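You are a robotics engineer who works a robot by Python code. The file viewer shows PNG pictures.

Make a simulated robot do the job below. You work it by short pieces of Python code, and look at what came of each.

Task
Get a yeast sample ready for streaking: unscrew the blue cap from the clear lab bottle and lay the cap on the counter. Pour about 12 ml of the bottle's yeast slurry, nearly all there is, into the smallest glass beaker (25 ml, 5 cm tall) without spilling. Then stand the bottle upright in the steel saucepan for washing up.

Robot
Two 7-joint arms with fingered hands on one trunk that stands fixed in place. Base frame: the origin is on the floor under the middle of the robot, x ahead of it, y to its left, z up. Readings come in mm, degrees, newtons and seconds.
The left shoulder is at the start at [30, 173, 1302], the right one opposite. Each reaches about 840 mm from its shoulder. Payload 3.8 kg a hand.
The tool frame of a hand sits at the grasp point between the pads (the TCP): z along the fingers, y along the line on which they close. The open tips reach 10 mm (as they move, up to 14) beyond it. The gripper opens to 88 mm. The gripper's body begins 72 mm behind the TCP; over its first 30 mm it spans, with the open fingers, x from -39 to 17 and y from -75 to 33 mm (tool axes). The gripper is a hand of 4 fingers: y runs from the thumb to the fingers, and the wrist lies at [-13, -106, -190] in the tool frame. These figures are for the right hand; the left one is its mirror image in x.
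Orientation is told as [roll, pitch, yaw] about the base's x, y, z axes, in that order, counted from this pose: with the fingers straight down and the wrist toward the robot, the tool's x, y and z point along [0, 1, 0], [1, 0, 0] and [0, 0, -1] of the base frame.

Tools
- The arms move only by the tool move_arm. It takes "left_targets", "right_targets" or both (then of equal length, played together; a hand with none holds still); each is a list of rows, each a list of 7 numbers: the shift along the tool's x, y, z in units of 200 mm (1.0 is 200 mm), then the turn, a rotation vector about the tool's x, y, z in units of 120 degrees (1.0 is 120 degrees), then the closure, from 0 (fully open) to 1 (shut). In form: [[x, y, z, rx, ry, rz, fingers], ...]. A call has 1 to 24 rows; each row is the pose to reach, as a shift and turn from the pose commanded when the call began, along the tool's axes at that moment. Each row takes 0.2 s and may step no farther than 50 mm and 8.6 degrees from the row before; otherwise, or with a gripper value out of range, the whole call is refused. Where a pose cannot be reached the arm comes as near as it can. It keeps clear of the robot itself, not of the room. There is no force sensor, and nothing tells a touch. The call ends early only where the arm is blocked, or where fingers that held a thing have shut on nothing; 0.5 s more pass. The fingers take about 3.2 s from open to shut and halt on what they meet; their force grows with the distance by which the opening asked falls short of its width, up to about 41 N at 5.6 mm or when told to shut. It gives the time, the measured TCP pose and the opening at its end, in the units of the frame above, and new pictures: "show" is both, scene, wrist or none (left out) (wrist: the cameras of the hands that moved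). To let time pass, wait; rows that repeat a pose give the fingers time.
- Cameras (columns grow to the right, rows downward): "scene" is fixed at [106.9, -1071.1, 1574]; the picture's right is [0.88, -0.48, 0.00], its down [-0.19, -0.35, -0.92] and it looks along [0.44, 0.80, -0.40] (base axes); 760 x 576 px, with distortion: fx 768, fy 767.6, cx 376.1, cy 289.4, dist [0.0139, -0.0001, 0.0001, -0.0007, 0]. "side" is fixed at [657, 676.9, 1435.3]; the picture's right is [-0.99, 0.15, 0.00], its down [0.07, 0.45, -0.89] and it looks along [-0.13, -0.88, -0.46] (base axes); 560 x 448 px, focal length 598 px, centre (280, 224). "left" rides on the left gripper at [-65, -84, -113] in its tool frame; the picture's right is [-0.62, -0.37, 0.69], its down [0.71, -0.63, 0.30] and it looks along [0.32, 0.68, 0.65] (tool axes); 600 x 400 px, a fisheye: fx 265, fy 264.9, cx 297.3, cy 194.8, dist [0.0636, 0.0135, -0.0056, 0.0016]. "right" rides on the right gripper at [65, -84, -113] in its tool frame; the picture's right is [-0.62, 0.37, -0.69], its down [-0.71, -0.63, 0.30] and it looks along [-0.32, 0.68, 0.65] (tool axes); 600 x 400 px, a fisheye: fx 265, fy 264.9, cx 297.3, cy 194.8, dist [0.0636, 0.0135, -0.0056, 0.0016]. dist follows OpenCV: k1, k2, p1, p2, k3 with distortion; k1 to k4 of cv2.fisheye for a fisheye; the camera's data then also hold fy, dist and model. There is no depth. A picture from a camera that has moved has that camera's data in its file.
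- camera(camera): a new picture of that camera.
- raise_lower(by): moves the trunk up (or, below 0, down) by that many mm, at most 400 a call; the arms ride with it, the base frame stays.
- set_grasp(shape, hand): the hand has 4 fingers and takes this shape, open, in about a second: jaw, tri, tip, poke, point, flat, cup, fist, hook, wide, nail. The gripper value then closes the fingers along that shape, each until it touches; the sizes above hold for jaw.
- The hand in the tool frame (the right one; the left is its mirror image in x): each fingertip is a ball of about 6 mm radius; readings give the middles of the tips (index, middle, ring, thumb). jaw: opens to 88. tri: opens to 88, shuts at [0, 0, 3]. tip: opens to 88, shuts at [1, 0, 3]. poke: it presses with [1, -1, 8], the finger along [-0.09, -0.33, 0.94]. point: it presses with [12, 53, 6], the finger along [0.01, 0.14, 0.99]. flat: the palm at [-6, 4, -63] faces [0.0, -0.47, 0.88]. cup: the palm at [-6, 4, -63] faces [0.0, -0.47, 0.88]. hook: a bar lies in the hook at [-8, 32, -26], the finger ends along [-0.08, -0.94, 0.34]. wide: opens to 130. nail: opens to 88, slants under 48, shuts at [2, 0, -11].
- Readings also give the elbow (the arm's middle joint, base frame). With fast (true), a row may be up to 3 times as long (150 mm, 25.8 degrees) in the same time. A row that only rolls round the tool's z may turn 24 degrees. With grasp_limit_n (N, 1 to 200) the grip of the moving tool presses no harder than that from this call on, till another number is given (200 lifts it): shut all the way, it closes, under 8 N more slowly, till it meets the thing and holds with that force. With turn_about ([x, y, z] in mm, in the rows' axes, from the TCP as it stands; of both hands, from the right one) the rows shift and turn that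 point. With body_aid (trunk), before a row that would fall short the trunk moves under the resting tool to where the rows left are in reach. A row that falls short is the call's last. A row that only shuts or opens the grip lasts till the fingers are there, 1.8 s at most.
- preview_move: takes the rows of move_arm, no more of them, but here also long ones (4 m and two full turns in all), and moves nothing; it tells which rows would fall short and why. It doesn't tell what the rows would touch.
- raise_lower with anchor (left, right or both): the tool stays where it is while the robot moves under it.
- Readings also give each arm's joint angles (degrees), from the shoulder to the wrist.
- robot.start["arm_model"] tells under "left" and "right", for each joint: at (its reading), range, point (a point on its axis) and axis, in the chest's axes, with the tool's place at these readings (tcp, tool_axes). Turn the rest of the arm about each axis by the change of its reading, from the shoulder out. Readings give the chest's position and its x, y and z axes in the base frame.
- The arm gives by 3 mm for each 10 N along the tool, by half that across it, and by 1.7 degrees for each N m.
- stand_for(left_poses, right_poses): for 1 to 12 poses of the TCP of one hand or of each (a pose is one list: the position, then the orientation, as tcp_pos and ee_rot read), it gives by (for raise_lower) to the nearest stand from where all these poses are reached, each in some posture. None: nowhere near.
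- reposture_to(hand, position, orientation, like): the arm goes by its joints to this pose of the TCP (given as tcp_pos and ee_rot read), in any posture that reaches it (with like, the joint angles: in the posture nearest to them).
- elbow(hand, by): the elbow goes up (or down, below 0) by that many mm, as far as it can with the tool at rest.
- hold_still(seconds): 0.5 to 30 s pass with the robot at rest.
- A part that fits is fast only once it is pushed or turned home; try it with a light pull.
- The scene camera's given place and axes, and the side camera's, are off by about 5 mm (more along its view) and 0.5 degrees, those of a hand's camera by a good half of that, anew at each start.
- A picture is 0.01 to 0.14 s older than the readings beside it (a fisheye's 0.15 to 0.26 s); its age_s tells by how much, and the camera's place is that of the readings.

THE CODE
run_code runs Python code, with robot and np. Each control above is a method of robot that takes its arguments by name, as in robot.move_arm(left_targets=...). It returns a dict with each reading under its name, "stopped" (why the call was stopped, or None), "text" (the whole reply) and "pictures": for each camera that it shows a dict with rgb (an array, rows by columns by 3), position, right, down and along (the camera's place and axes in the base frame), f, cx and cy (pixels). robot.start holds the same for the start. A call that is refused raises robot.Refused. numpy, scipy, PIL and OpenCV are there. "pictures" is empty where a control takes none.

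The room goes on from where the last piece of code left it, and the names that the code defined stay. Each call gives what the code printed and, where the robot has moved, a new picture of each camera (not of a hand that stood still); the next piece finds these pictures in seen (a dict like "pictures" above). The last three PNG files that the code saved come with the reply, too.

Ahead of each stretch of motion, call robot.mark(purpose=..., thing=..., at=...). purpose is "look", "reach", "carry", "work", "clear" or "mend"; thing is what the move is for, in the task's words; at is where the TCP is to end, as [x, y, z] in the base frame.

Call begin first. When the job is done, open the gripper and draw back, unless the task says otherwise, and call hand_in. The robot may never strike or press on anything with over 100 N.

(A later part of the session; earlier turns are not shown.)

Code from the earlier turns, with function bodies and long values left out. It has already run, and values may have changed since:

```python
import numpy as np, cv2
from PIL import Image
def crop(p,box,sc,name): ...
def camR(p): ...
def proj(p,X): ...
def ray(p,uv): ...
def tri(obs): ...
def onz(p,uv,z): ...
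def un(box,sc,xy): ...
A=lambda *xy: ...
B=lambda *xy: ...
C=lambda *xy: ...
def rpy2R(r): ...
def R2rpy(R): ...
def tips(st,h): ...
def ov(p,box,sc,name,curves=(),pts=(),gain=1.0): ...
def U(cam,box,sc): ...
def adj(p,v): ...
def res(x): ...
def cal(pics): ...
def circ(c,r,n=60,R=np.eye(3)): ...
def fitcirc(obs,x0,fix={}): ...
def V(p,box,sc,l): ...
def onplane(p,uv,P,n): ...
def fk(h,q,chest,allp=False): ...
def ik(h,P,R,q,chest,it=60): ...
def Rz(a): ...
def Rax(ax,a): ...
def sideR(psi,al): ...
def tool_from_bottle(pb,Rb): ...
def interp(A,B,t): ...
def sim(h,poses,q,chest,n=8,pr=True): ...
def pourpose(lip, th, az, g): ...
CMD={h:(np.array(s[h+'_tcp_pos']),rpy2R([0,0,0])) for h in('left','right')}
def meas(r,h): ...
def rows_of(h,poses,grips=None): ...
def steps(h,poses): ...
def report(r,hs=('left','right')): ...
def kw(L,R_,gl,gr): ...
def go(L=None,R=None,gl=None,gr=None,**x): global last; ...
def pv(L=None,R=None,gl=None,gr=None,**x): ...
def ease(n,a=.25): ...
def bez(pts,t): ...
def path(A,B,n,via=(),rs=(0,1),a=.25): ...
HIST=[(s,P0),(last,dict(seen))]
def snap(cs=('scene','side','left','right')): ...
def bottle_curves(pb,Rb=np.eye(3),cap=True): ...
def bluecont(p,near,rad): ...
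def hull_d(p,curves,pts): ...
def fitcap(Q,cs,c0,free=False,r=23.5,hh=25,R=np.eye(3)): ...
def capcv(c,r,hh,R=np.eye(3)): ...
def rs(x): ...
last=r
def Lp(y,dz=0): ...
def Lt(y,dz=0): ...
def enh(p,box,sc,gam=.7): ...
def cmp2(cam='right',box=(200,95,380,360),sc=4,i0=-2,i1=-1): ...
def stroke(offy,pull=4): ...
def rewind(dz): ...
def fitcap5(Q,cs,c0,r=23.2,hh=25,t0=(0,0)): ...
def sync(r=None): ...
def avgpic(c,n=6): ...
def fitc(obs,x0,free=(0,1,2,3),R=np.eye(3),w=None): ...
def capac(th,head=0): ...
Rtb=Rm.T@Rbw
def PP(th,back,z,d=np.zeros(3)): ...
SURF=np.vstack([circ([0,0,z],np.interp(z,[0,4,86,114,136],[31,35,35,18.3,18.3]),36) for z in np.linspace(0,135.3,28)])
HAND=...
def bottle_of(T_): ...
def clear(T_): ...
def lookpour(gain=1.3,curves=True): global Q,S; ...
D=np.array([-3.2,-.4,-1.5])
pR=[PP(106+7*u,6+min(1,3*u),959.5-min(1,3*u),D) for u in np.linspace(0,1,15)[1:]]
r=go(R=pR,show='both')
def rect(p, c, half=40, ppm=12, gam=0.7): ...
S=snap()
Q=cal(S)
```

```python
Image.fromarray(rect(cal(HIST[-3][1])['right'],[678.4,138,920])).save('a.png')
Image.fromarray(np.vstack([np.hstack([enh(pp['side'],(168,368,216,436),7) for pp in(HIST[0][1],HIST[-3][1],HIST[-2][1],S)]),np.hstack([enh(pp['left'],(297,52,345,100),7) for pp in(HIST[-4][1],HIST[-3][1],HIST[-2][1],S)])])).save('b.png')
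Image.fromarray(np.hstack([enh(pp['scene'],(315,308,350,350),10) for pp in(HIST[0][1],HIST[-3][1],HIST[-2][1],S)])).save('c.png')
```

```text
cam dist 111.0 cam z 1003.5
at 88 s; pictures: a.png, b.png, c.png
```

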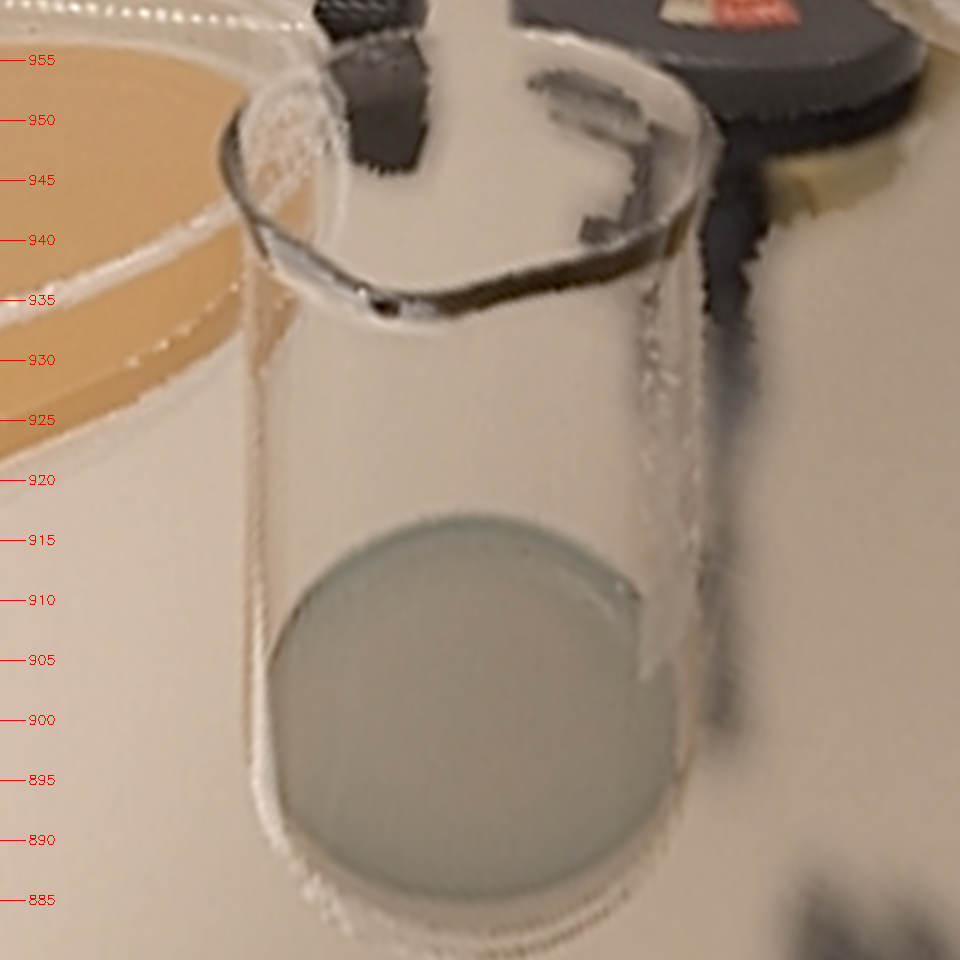

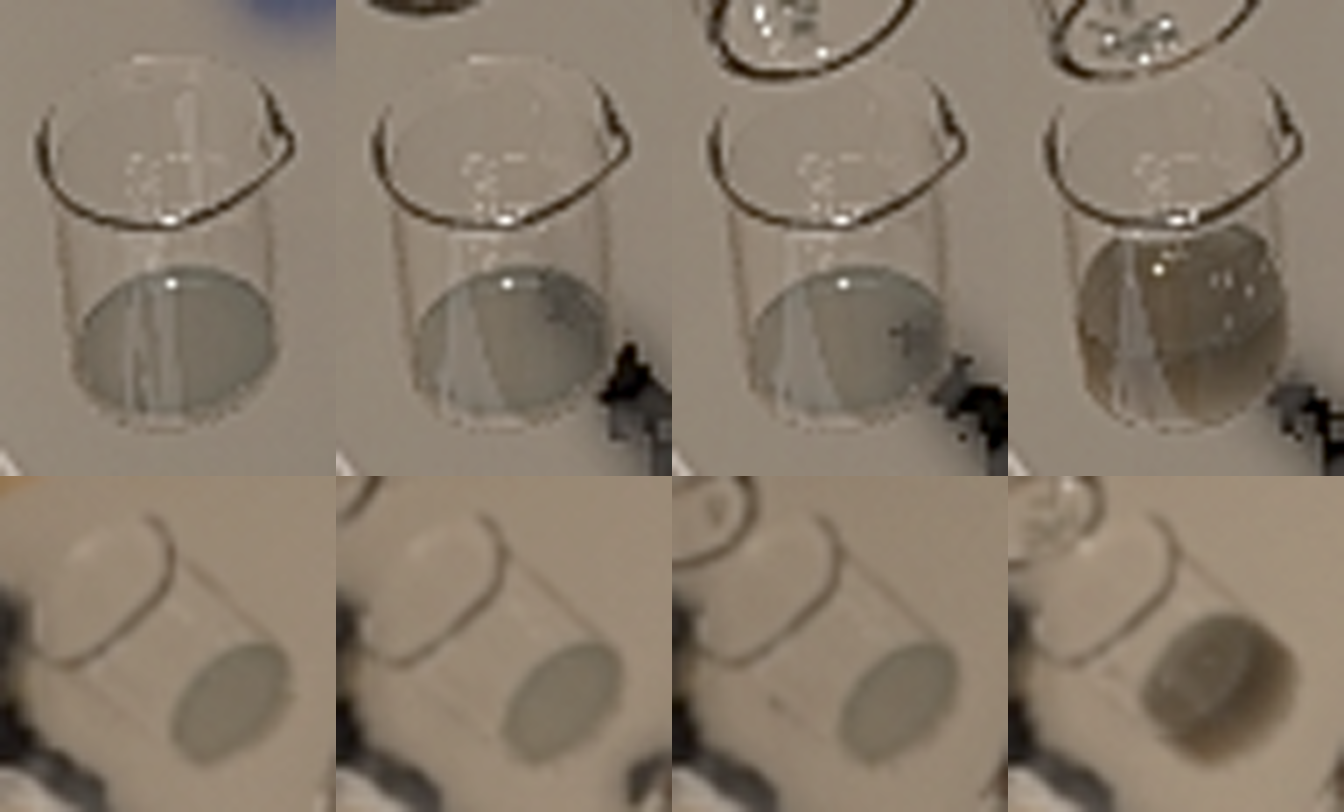

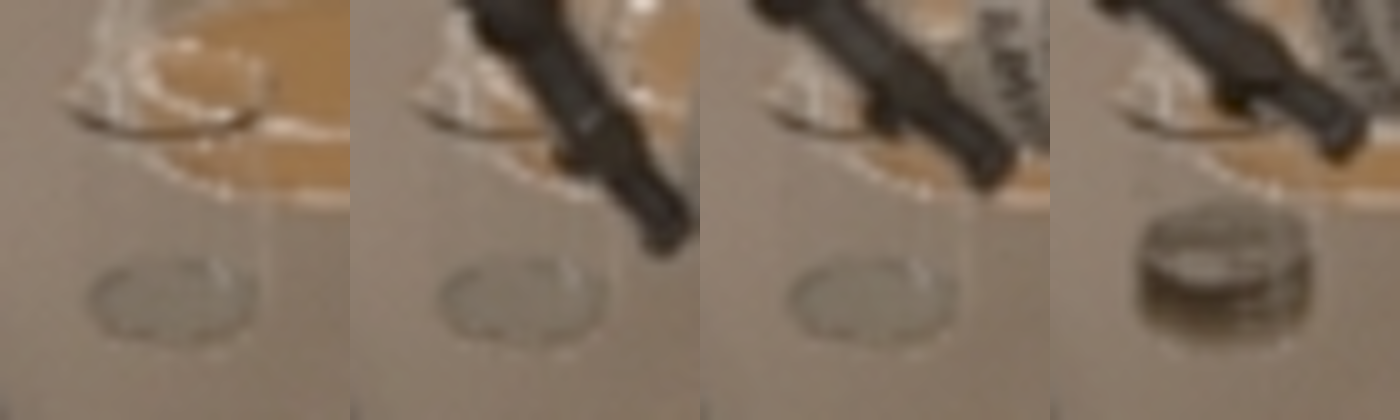

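```python
S113=S
pR=[PP(113+5.5*u,7+.5*u,958.5,D+[.5*u,0,0]) for u in np.linspace(0,1,11)[1:]]
print(clear(pR[-1]))
robot.mark(purpose='work',thing='yeast slurry',at=pR[-1][0].round().tolist())
r=go(R=pR,show='both')
if r['stopped']:sync()
lookpour()
S=snap();Q=cal(S)
Image.fromarray(rect(Q['right'],[678.4,138,930])).save('a.png')
Image.fromarray(np.hstack([rect(cal(S113)['right'],[693,85,970],45,8),rect(Q['right'],[693,85,970],45,8)])).save('c.png')
```

```text
{'th': 119, 'lowB': 57, 'lowH': 32, 'bk': 12, 'bkH': 49, 'flame': 83}
t 90.3 stopped None chest [0.7, -0.2, 1201.5]
left [ 519.2  399.  1039.8] [-0.1, 0.0, -40.2] dP [-0.8 -1.  -0.2] dR [-0.1  0.1 -0.2] w 82.5 
   tips [[-7.0, 46.2, 3.1], [6.0, 50.1, 3.1], [20.6, -6.4, -46.3], [-0.3, -50.7, 0.6]] q [50.9, 38.9, 27.4, 81.6, 3.0, 41.9, -79.1] elb [183.8, 409.6, 1359.8]
right [694.9  88.  996.7] [-62.3, -24.3, 31.9] dP [0.7 0.4 0.1] dR [ 0.1 -0.2  0. ] w 72.6 
   tips [[4.3, 37.7, 5.7], [-9.7, 36.7, 5.0], [-24.3, 34.5, 1.3], [0.8, -38.3, 3.7]] q [-37.4, 92.3, -18.6, 52.9, 64.8, -55.9, -94.3] elb [291.2, 16.7, 1220.8]
["right joints allow a turn about the tool's z of: [20.0, -40.0]"]
tilt 118.5 lip low [678.7 130.3 957.1] rel [-6.9  1.8  7.1]
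cam dist 118.8 cam z 956.3
cam dist 151.2 cam z 963.4
cam dist 150.5 cam z 956.3
at 93 s; pictures: scene, right, side, b.png, a.png, c.png
```

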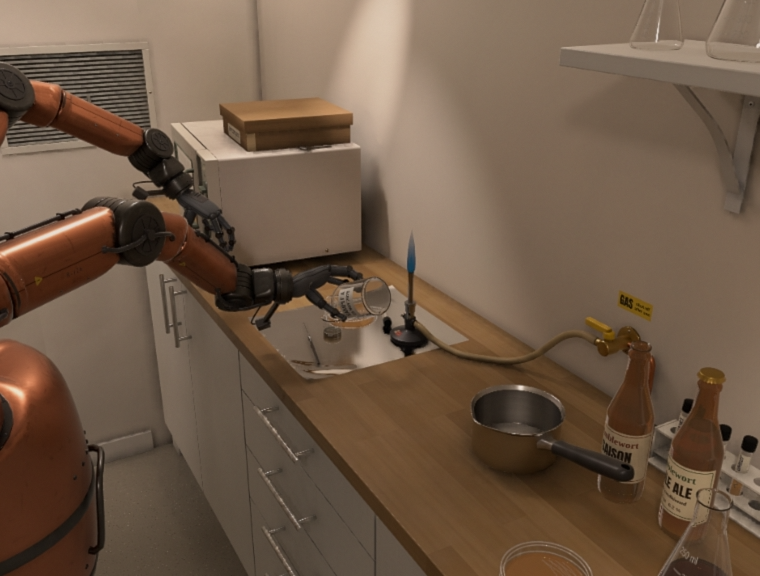

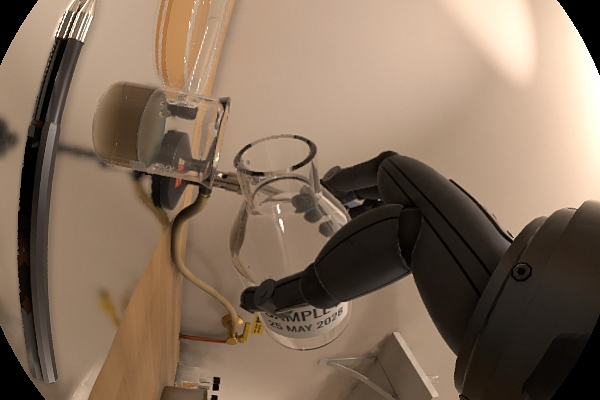

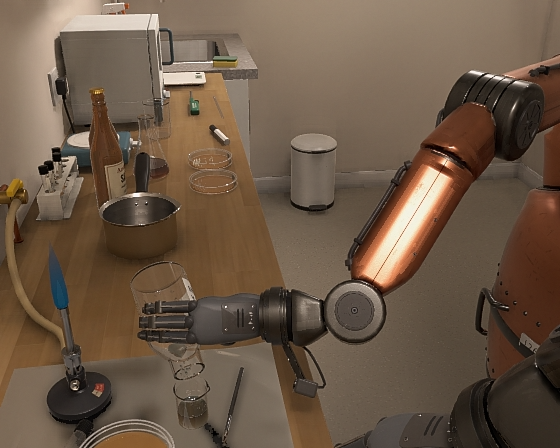

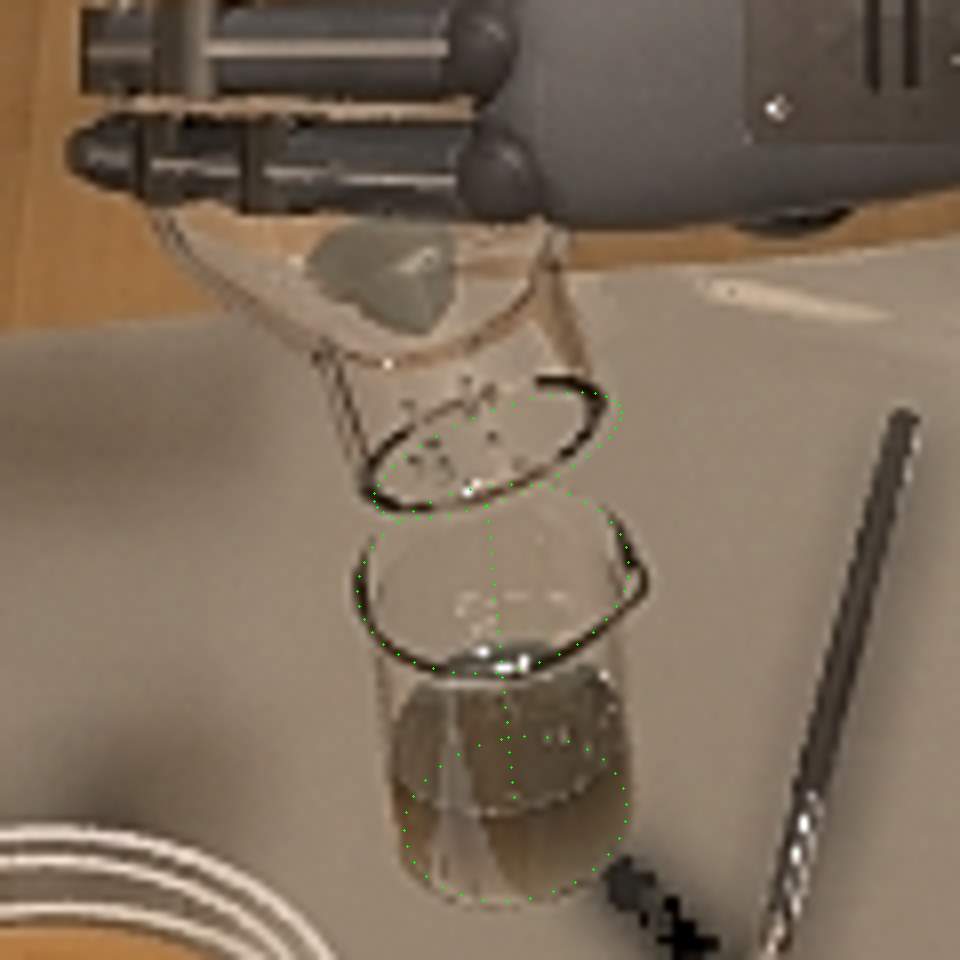

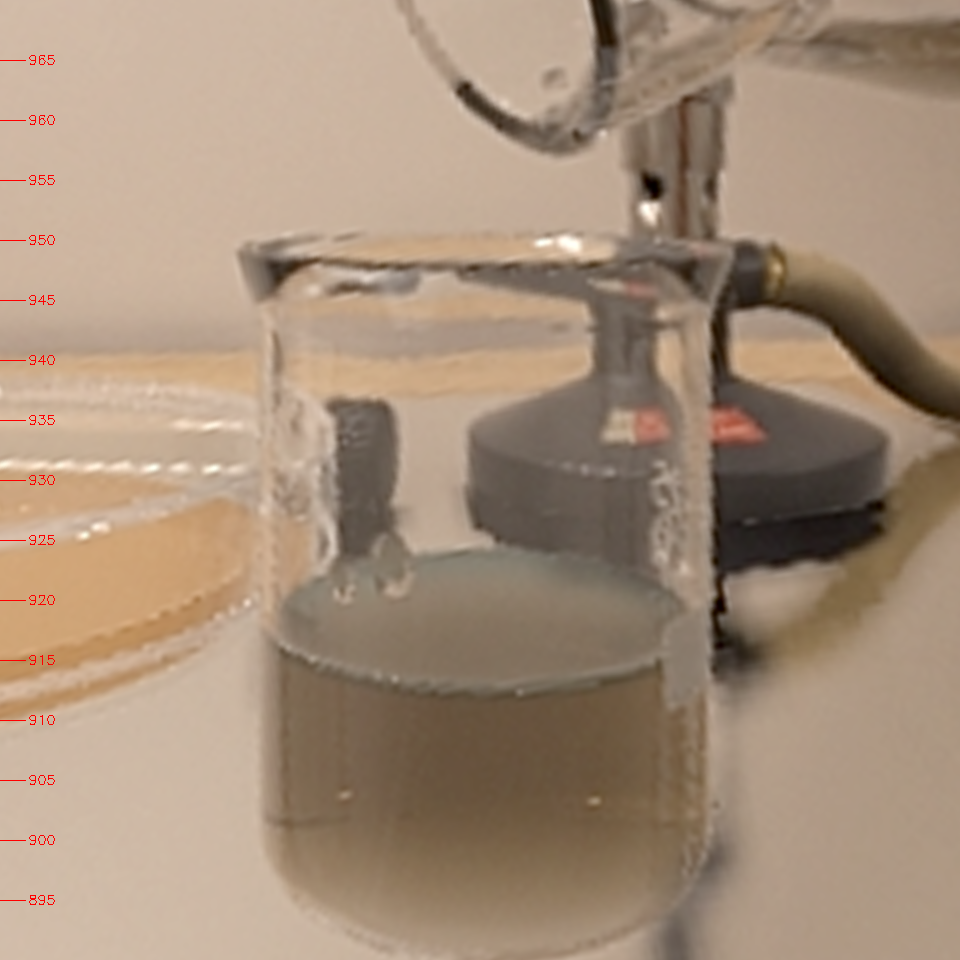

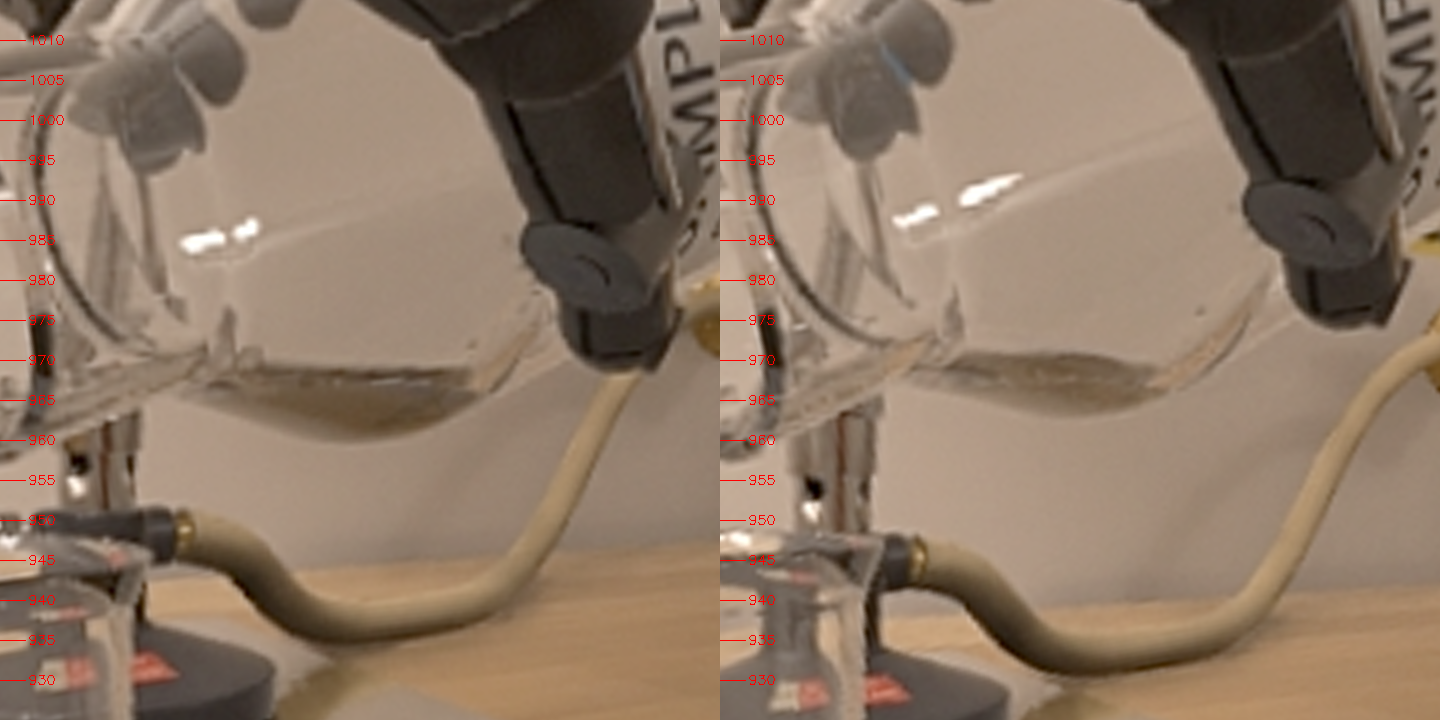

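```python
PAN=np.array([761.5,-319,970.])
ims=[]
for i,box in[(2,(350,95,530,215)),(3,(410,90,590,210))]:
    p=cal(HIST[i][1])['right']
    ov(p,box,6,'ab'[i-2]+'.png',[circ(PAN,68,120),circ(PAN-[0,0,7],61.5,120),circ(PAN-[0,0,67],55,80)],gain=1.4)
ov(Q['side'],(90,180,190,270),9,'c.png',[circ(PAN,68,120),circ(PAN-[0,0,7],61.5,120),circ(PAN-[0,0,69.5],55,80)],gain=1.4)
def panclear(T_,op=0):
    Hh=HAND.copy();Hh[:,1]+=np.array([1,1,1,-1,-.8,-.4,0,.5,.5,.5,.8,.25,0,0,0,0,0,0])*op
    H=Hh[:,:3]@T_[1].T+T_[0];pb,Rb=bottle_of(T_);X=SURF@Rb.T+pb
    W=np.vstack([circ(PAN-[0,0,d_],r_,180) for d_,r_ in[(0,68),(3,65),(7,61.5),(12,61.5),(20,61.5),(40,61),(58,60)]])
    dd=np.linalg.norm(H[:,None]-W,axis=2).min(1)-HAND[:,3]
    return dd.min().round(1),int(dd.argmin()),np.linalg.norm(X[::3,None]-W,axis=2).min().round(1)
for o in[(0,0),(8,0),(10,3),(12,3),(12,0)]:
    T_=tool_from_bottle(np.r_[PAN[:2],902.5]+Rz(35)@[*o,0],Rz(35));print(o,panclear(T_),panclear(T_,7))
```

```text
(0, 0) (np.float64(4.7), 9, np.float64(25.0)) (np.float64(2.8), 9, np.float64(25.0))
(8, 0) (np.float64(8.6), 9, np.float64(17.0)) (np.float64(5.7), 10, np.float64(17.0))
(10, 3) (np.float64(11.3), 9, np.float64(14.8)) (np.float64(8.9), 10, np.float64(14.8))
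(12, 3) (np.float64(12.2), 9, np.float64(12.9)) (np.float64(8.5), 3, np.float64(12.9))
(12, 0) (np.float64(10.2), 9, np.float64(13.0)) (np.float64(6.3), 10, np.float64(13.0))
at 93 s; pictures: a.png, b.png, c.png
```

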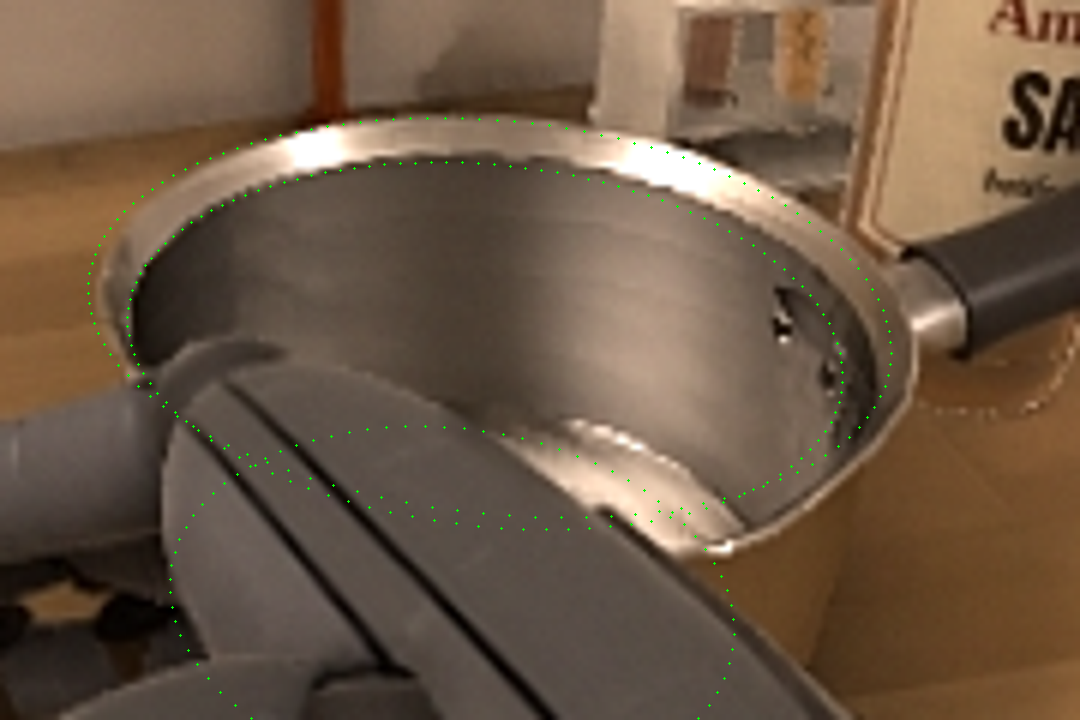

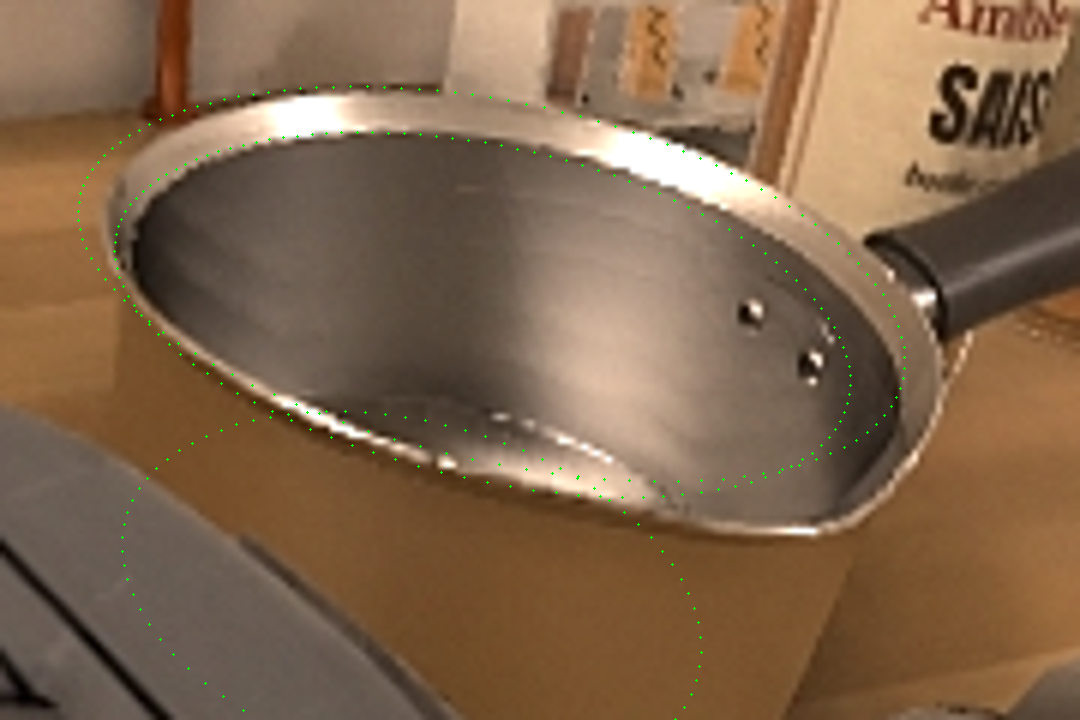

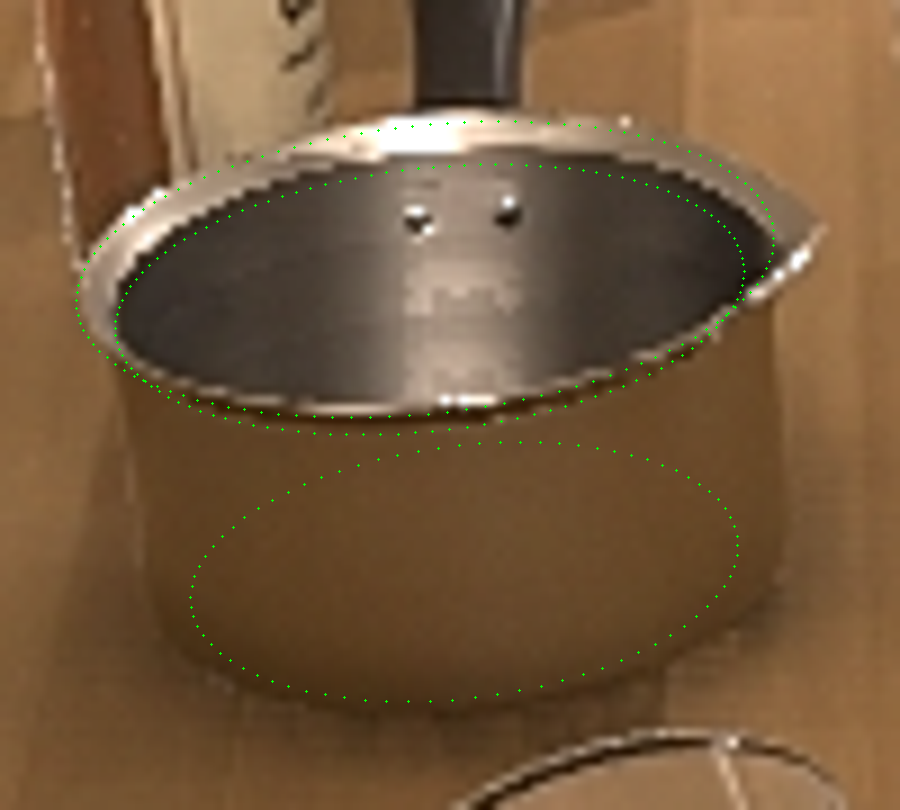

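```python
PAN=np.array([759.5,-323.5,970.]);PSP=38
BPAN=np.r_[PAN[:2],903.]+Rz(PSP)@[9,3,0]
OVER=tool_from_bottle(BPAN+[-1,-.5,82],Rz(PSP))
back=[PP(th,7.5,z,D) for th,z in[(115,958.5),(109,959),(101.5,961),(93.5,965),(85.5,973)]]
A_=back[-1]
n=19
pos=path(A_,OVER,n,via=[A_[0]+[-10,-15,70],np.array([660,-120,1110.]),OVER[0]+[0,0,60]],a=.3)
uu=np.arange(1,n+1)/n;ru=1-(1-np.clip(uu/.92,0,1))**1.45
pR=back+[(p[0],interp(A_,OVER,u)[1]) for p,u in zip(pos,ru)]
print(steps('right',pR))
for p in pR[:14]+pR[-2:]:print(clear(p),panclear(p))
rr=pv(R=pR[1:]+[tool_from_bottle(BPAN,Rz(PSP))])
```

```text
[31.  8.]
{'th': 115, 'lowB': 57, 'lowH': 36, 'bk': 12, 'bkH': 48, 'flame': 83} (np.float64(324.6), 3, np.float64(267.7))
{'th': 109, 'lowB': 57, 'lowH': 44, 'bk': 12, 'bkH': 47, 'flame': 83} (np.float64(323.0), 3, np.float64(262.2))
{'th': 102, 'lowB': 53, 'lowH': 55, 'bk': 12, 'bkH': 47, 'flame': 80} (np.float64(322.0), 3, np.float64(257.6))
{'th': 94, 'lowB': 49, 'lowH': 52, 'bk': 15, 'bkH': 47, 'flame': 78} (np.float64(318.8), 2, np.float64(255.8))
{'th': 85, 'lowB': 44, 'lowH': 51, 'bk': 20, 'bkH': 47, 'flame': 77} (np.float64(313.0), 2, np.float64(254.1))
{'th': 79, 'lowB': 43, 'lowH': 57, 'bk': 29, 'bkH': 47, 'flame': 78} (np.float64(307.1), 2, np.float64(251.7))
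{'th': 72, 'lowB': 47, 'lowH': 67, 'bk': 41, 'bkH': 52, 'flame': 80} (np.float64(298.6), 2, np.float64(245.6))
{'th': 66, 'lowB': 54, 'lowH': 81, 'bk': 58, 'bkH': 66, 'flame': 84} (np.float64(285.9), 2, np.float64(234.9))
{'th': 59, 'lowB': 64, 'lowH': 96, 'bk': 81, 'bkH': 86, 'flame': 94} (np.float64(268.3), 2, np.float64(219.7))
{'th': 53, 'lowB': 74, 'lowH': 112, 'bk': 109, 'bkH': 112, 'flame': 110} (np.float64(246.0), 2, np.float64(199.1))
{'th': 47, 'lowB': 83, 'lowH': 126, 'bk': 139, 'bkH': 140, 'flame': 128} (np.float64(222.0), 2, np.float64(176.6))
{'th': 41, 'lowB': 90, 'lowH': 138, 'bk': 169, 'bkH': 168, 'flame': 142} (np.float64(198.5), 2, np.float64(154.2))
{'th': 36, 'lowB': 97, 'lowH': 149, 'bk': 199, 'bkH': 196, 'flame': 161} (np.float64(176.0), 2, np.float64(132.4))
{'th': 30, 'lowB': 103, 'lowH': 159, 'bk': 228, 'bkH': 224, 'flame': 183} (np.float64(155.3), 2, np.float64(111.4))
code37:13: RuntimeWarning: invalid value encountered in arccos
  return dict(th=round(np.degrees(np.arccos(Rb[2,2]))),lowB=round(X[:,2].min()-900.5),lowH=round((H[:,2]-HAND[:,3]).min()-900.5),bk=round(np.linalg.norm(X[:,None]-rim,axis=2).min()),bkH=round((np.linalg.norm(H[:,None]-rim,axis=2).min(1)-HAND[:,3]).min()),flame=round(min(np.linalg.norm(X[:,:2]-[817,78],axis=1).min(),(np.linalg.norm(H[:,:2]-[817,78],axis=1)-HAND[:,3]).min())))
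Traceback (most recent call last):
  File "code45", line 12, in <module>
    for p in pR[:14]+pR[-2:]:print(clear(p),panclear(p))
                                   ~~~~~^^^
  File "code37", line 13, in clear
    return dict(th=round(np.degrees(np.arccos(Rb[2,2]))),lowB=round(X[:,2].min()-900.5),lowH=round((H[:,2]-HAND[:,3]).min()-900.5),bk=round(np.linalg.norm(X[:,None]-rim,axis=2).min()),bkH=round((np.linalg.norm(H[:,None]-rim,axis=2).min(1)-HAND[:,3]).min()),flame=round(min(np.linalg.norm(X[:,:2]-[817,78],axis=1).min(),(np.linalg.norm(H[:,:2]-[817,78],axis=1)-HAND[:,3]).min())))
                   ~~~~~^^^^^^^^^^^^^^^^^^^^^^^^^^^^^^^^
ValueError: cannot convert float NaN to integer
at 93 s; pictures: none, as the robot has not moved
```

```python
print([panclear(p)[2] for p in pR[-9:]],np.abs(Rtb@Rtb.T-np.eye(3)).max())
rr=pv(R=pR[1:]+[tool_from_bottle(BPAN,Rz(PSP))]);assert 'every row is in reach' in rr['text']
assert min(panclear(p)[2] for p in pR[-9:])>18
robot.mark(purpose='carry',thing='clear lab bottle',at=tool_from_bottle(BPAN,Rz(PSP))[0].round().tolist())
r=go(R=pR)
if r['stopped']:sync()
def lookpan():
    global S,Q
    S=snap();HIST.append((last,S));Q=cal(S)
    pb,Rb=bottle_of(meas(last,'right'));print('bottle',pb.round(1),Rb[:,2].round(3))
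    cv=bottle_curves(pb,Rb,False)+[circ(PAN,68,120)]
    ov(Q['right'],(170,110,450,400),3.6,'a.png',cv,gain=1.4)
    ov(Q['side'],(85,110,215,270),6.5,'b.png',cv,gain=1.4)
    ov(Q['scene'],(430,270,610,490),4.6,'c.png',cv,gain=1.4)
lookpan()
```

```text
[np.float64(74.7), np.float64(62.5), np.float64(55.1), np.float64(48.6), np.float64(43.4), np.float64(40.7), np.float64(38.6), np.float64(34.2), np.float64(31.1)] 4.440892098500626e-16
['every row is in reach', 'right fingertips at the last pose, as now bent (base frame): [[799.0, -337.0, 983.0], [793.0, -341.0, 971.0], [783.0, -346.0, 960.0], [750.0, -280.0, 979.0]]']
t 98.2 stopped None chest [0.8, -0.5, 1201.5]
left [ 519.3  398.8 1039.9] [0.0, 0.0, -40.2] dP [-0.7 -1.2 -0.1] dR [-0.  -0.  -0.2] w 82.5 
   tips [[-7.0, 46.2, 3.1], [6.0, 50.1, 3.1], [20.6, -6.4, -46.3], [-0.3, -50.7, 0.6]] q [50.9, 38.9, 27.4, 81.6, 3.0, 41.9, -79.1] elb [183.8, 409.6, 1359.8]
right [ 768.1 -312.7 1063.5] [59.7, -0.8, -52.0] dP [-0.6  0.1  1.7] dR [-0.1 -0.2  0.1] w 72.6 
   tips [[4.3, 37.7, 5.7], [-10.1, 37.5, 4.5], [-24.3, 34.5, 1.3], [0.8, -38.3, 3.7]] q [29.0, 60.8, 23.1, 64.4, 8.7, -12.0, 19.3] elb [297.5, -340.3, 1277.3]
["right joints allow a turn about the tool's z of: [60.0, -30.0]"]
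bottle [ 763.4 -316.1  986.7] [-0.004  0.001  1.   ]
at 100 s; pictures: scene, right, side, a.png, b.png, c.png
```

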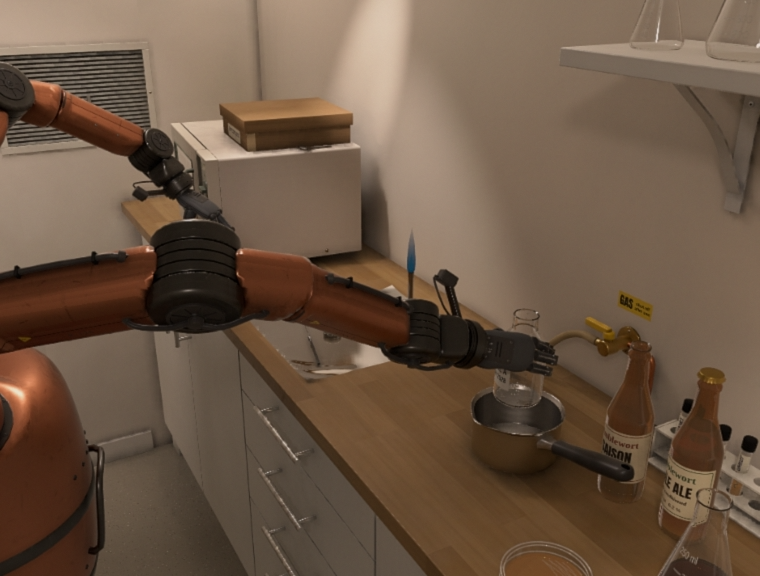

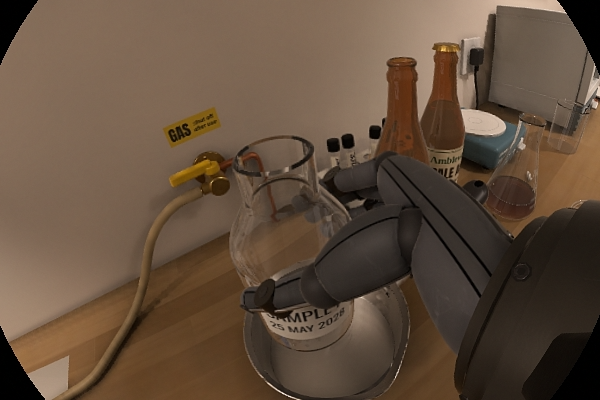

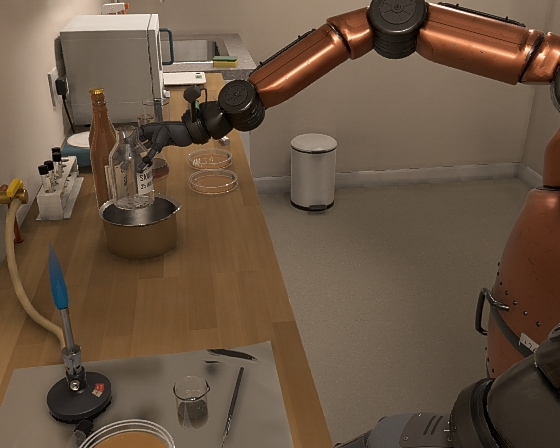

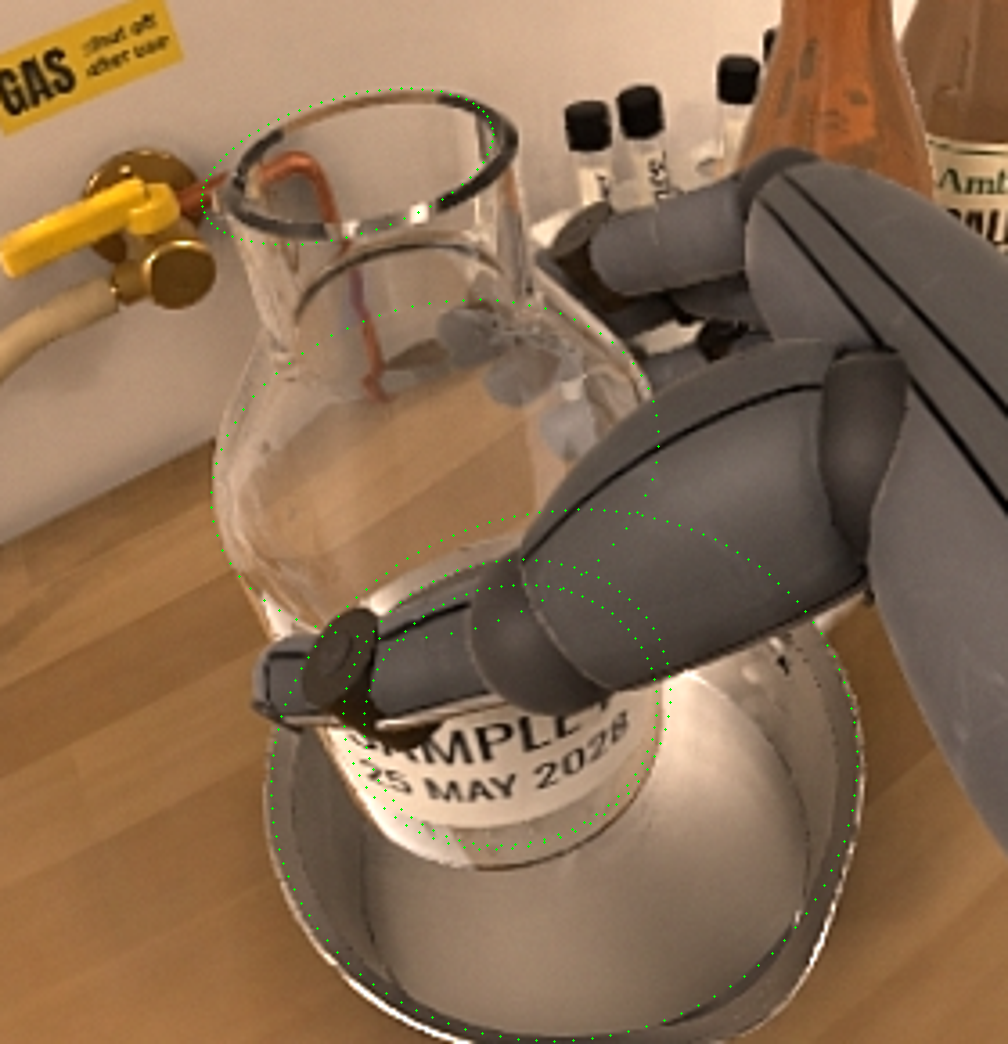

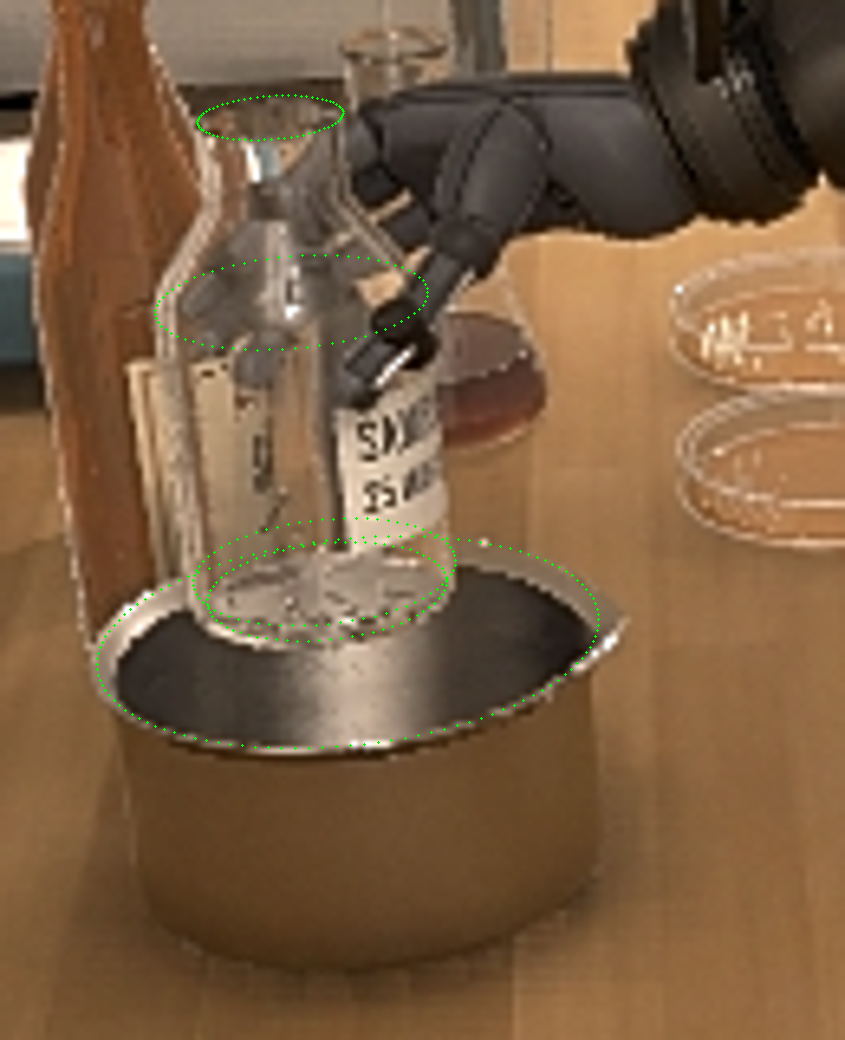

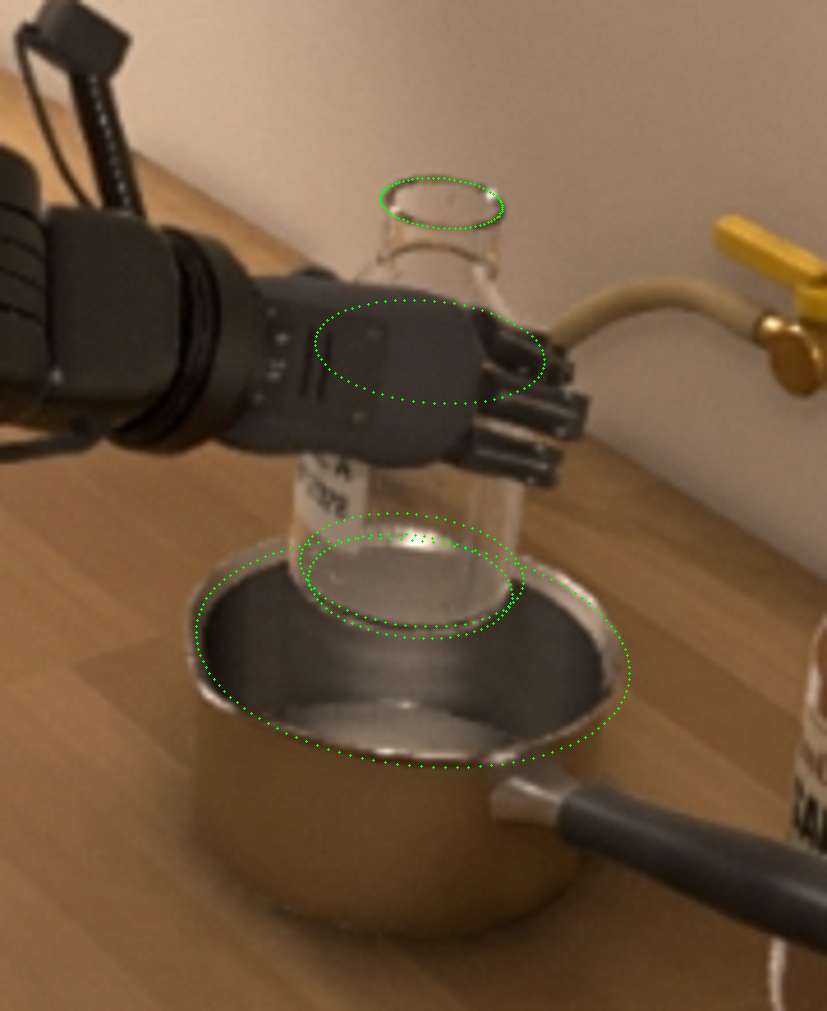

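```python
T_=tool_from_bottle(BPAN+[0,-.5,-1.5],Rz(PSP));DOWN=(T_[0],Rax([1,0,0],-1.3)@T_[1])
pR=[interp(CMD['right'],DOWN,u) for u in(.06,.2,.38,.56,.72,.84,.92,.965,.988,1)]
print([panclear(p) for p in pR[-3:]])
robot.mark(purpose='carry',thing='clear lab bottle',at=DOWN[0].round().tolist())
r=go(R=pR)
if r['stopped']:sync()
lookpan()
```

```text
[(np.float64(12.6), 9, np.float64(17.3)), (np.float64(11.2), 9, np.float64(17.2)), (np.float64(10.6), 9, np.float64(17.2))]
t 103.1 stopped None chest [-0.0, -0.7, 1200.8]
left [ 519.6  398.6 1039.6] [0.0, -0.1, -40.1] dP [-0.4 -1.4 -0.4] dR [-0.1 -0.1 -0.1] w 82.5 
   tips [[-7.0, 46.2, 3.1], [6.0, 50.1, 3.1], [20.6, -6.4, -46.3], [-0.3, -50.7, 0.6]] q [50.9, 38.9, 27.4, 81.6, 3.0, 41.8, -79.2] elb [183.8, 409.6, 1359.8]
right [ 771.1 -311.2  983.2] [58.9, -1.7, -52.0] dP [1.4 1.6 4.9] dR [ 0.  -0.2  0.1] w 73.0 
   tips [[4.3, 37.7, 5.7], [-9.4, 37.4, 4.4], [-24.7, 35.9, 1.4], [0.8, -38.3, 3.7]] q [32.7, 73.2, 29.1, 56.8, -1.1, -14.5, 18.4] elb [307.2, -342.6, 1206.2]
["right joints allow a turn about the tool's z of: [20.0, -20.0]"]
bottle [ 766.3 -316.2  906.5] [-0.003  0.022  1.   ]
at 105 s; pictures: scene, right, side, a.png, b.png, c.png
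```

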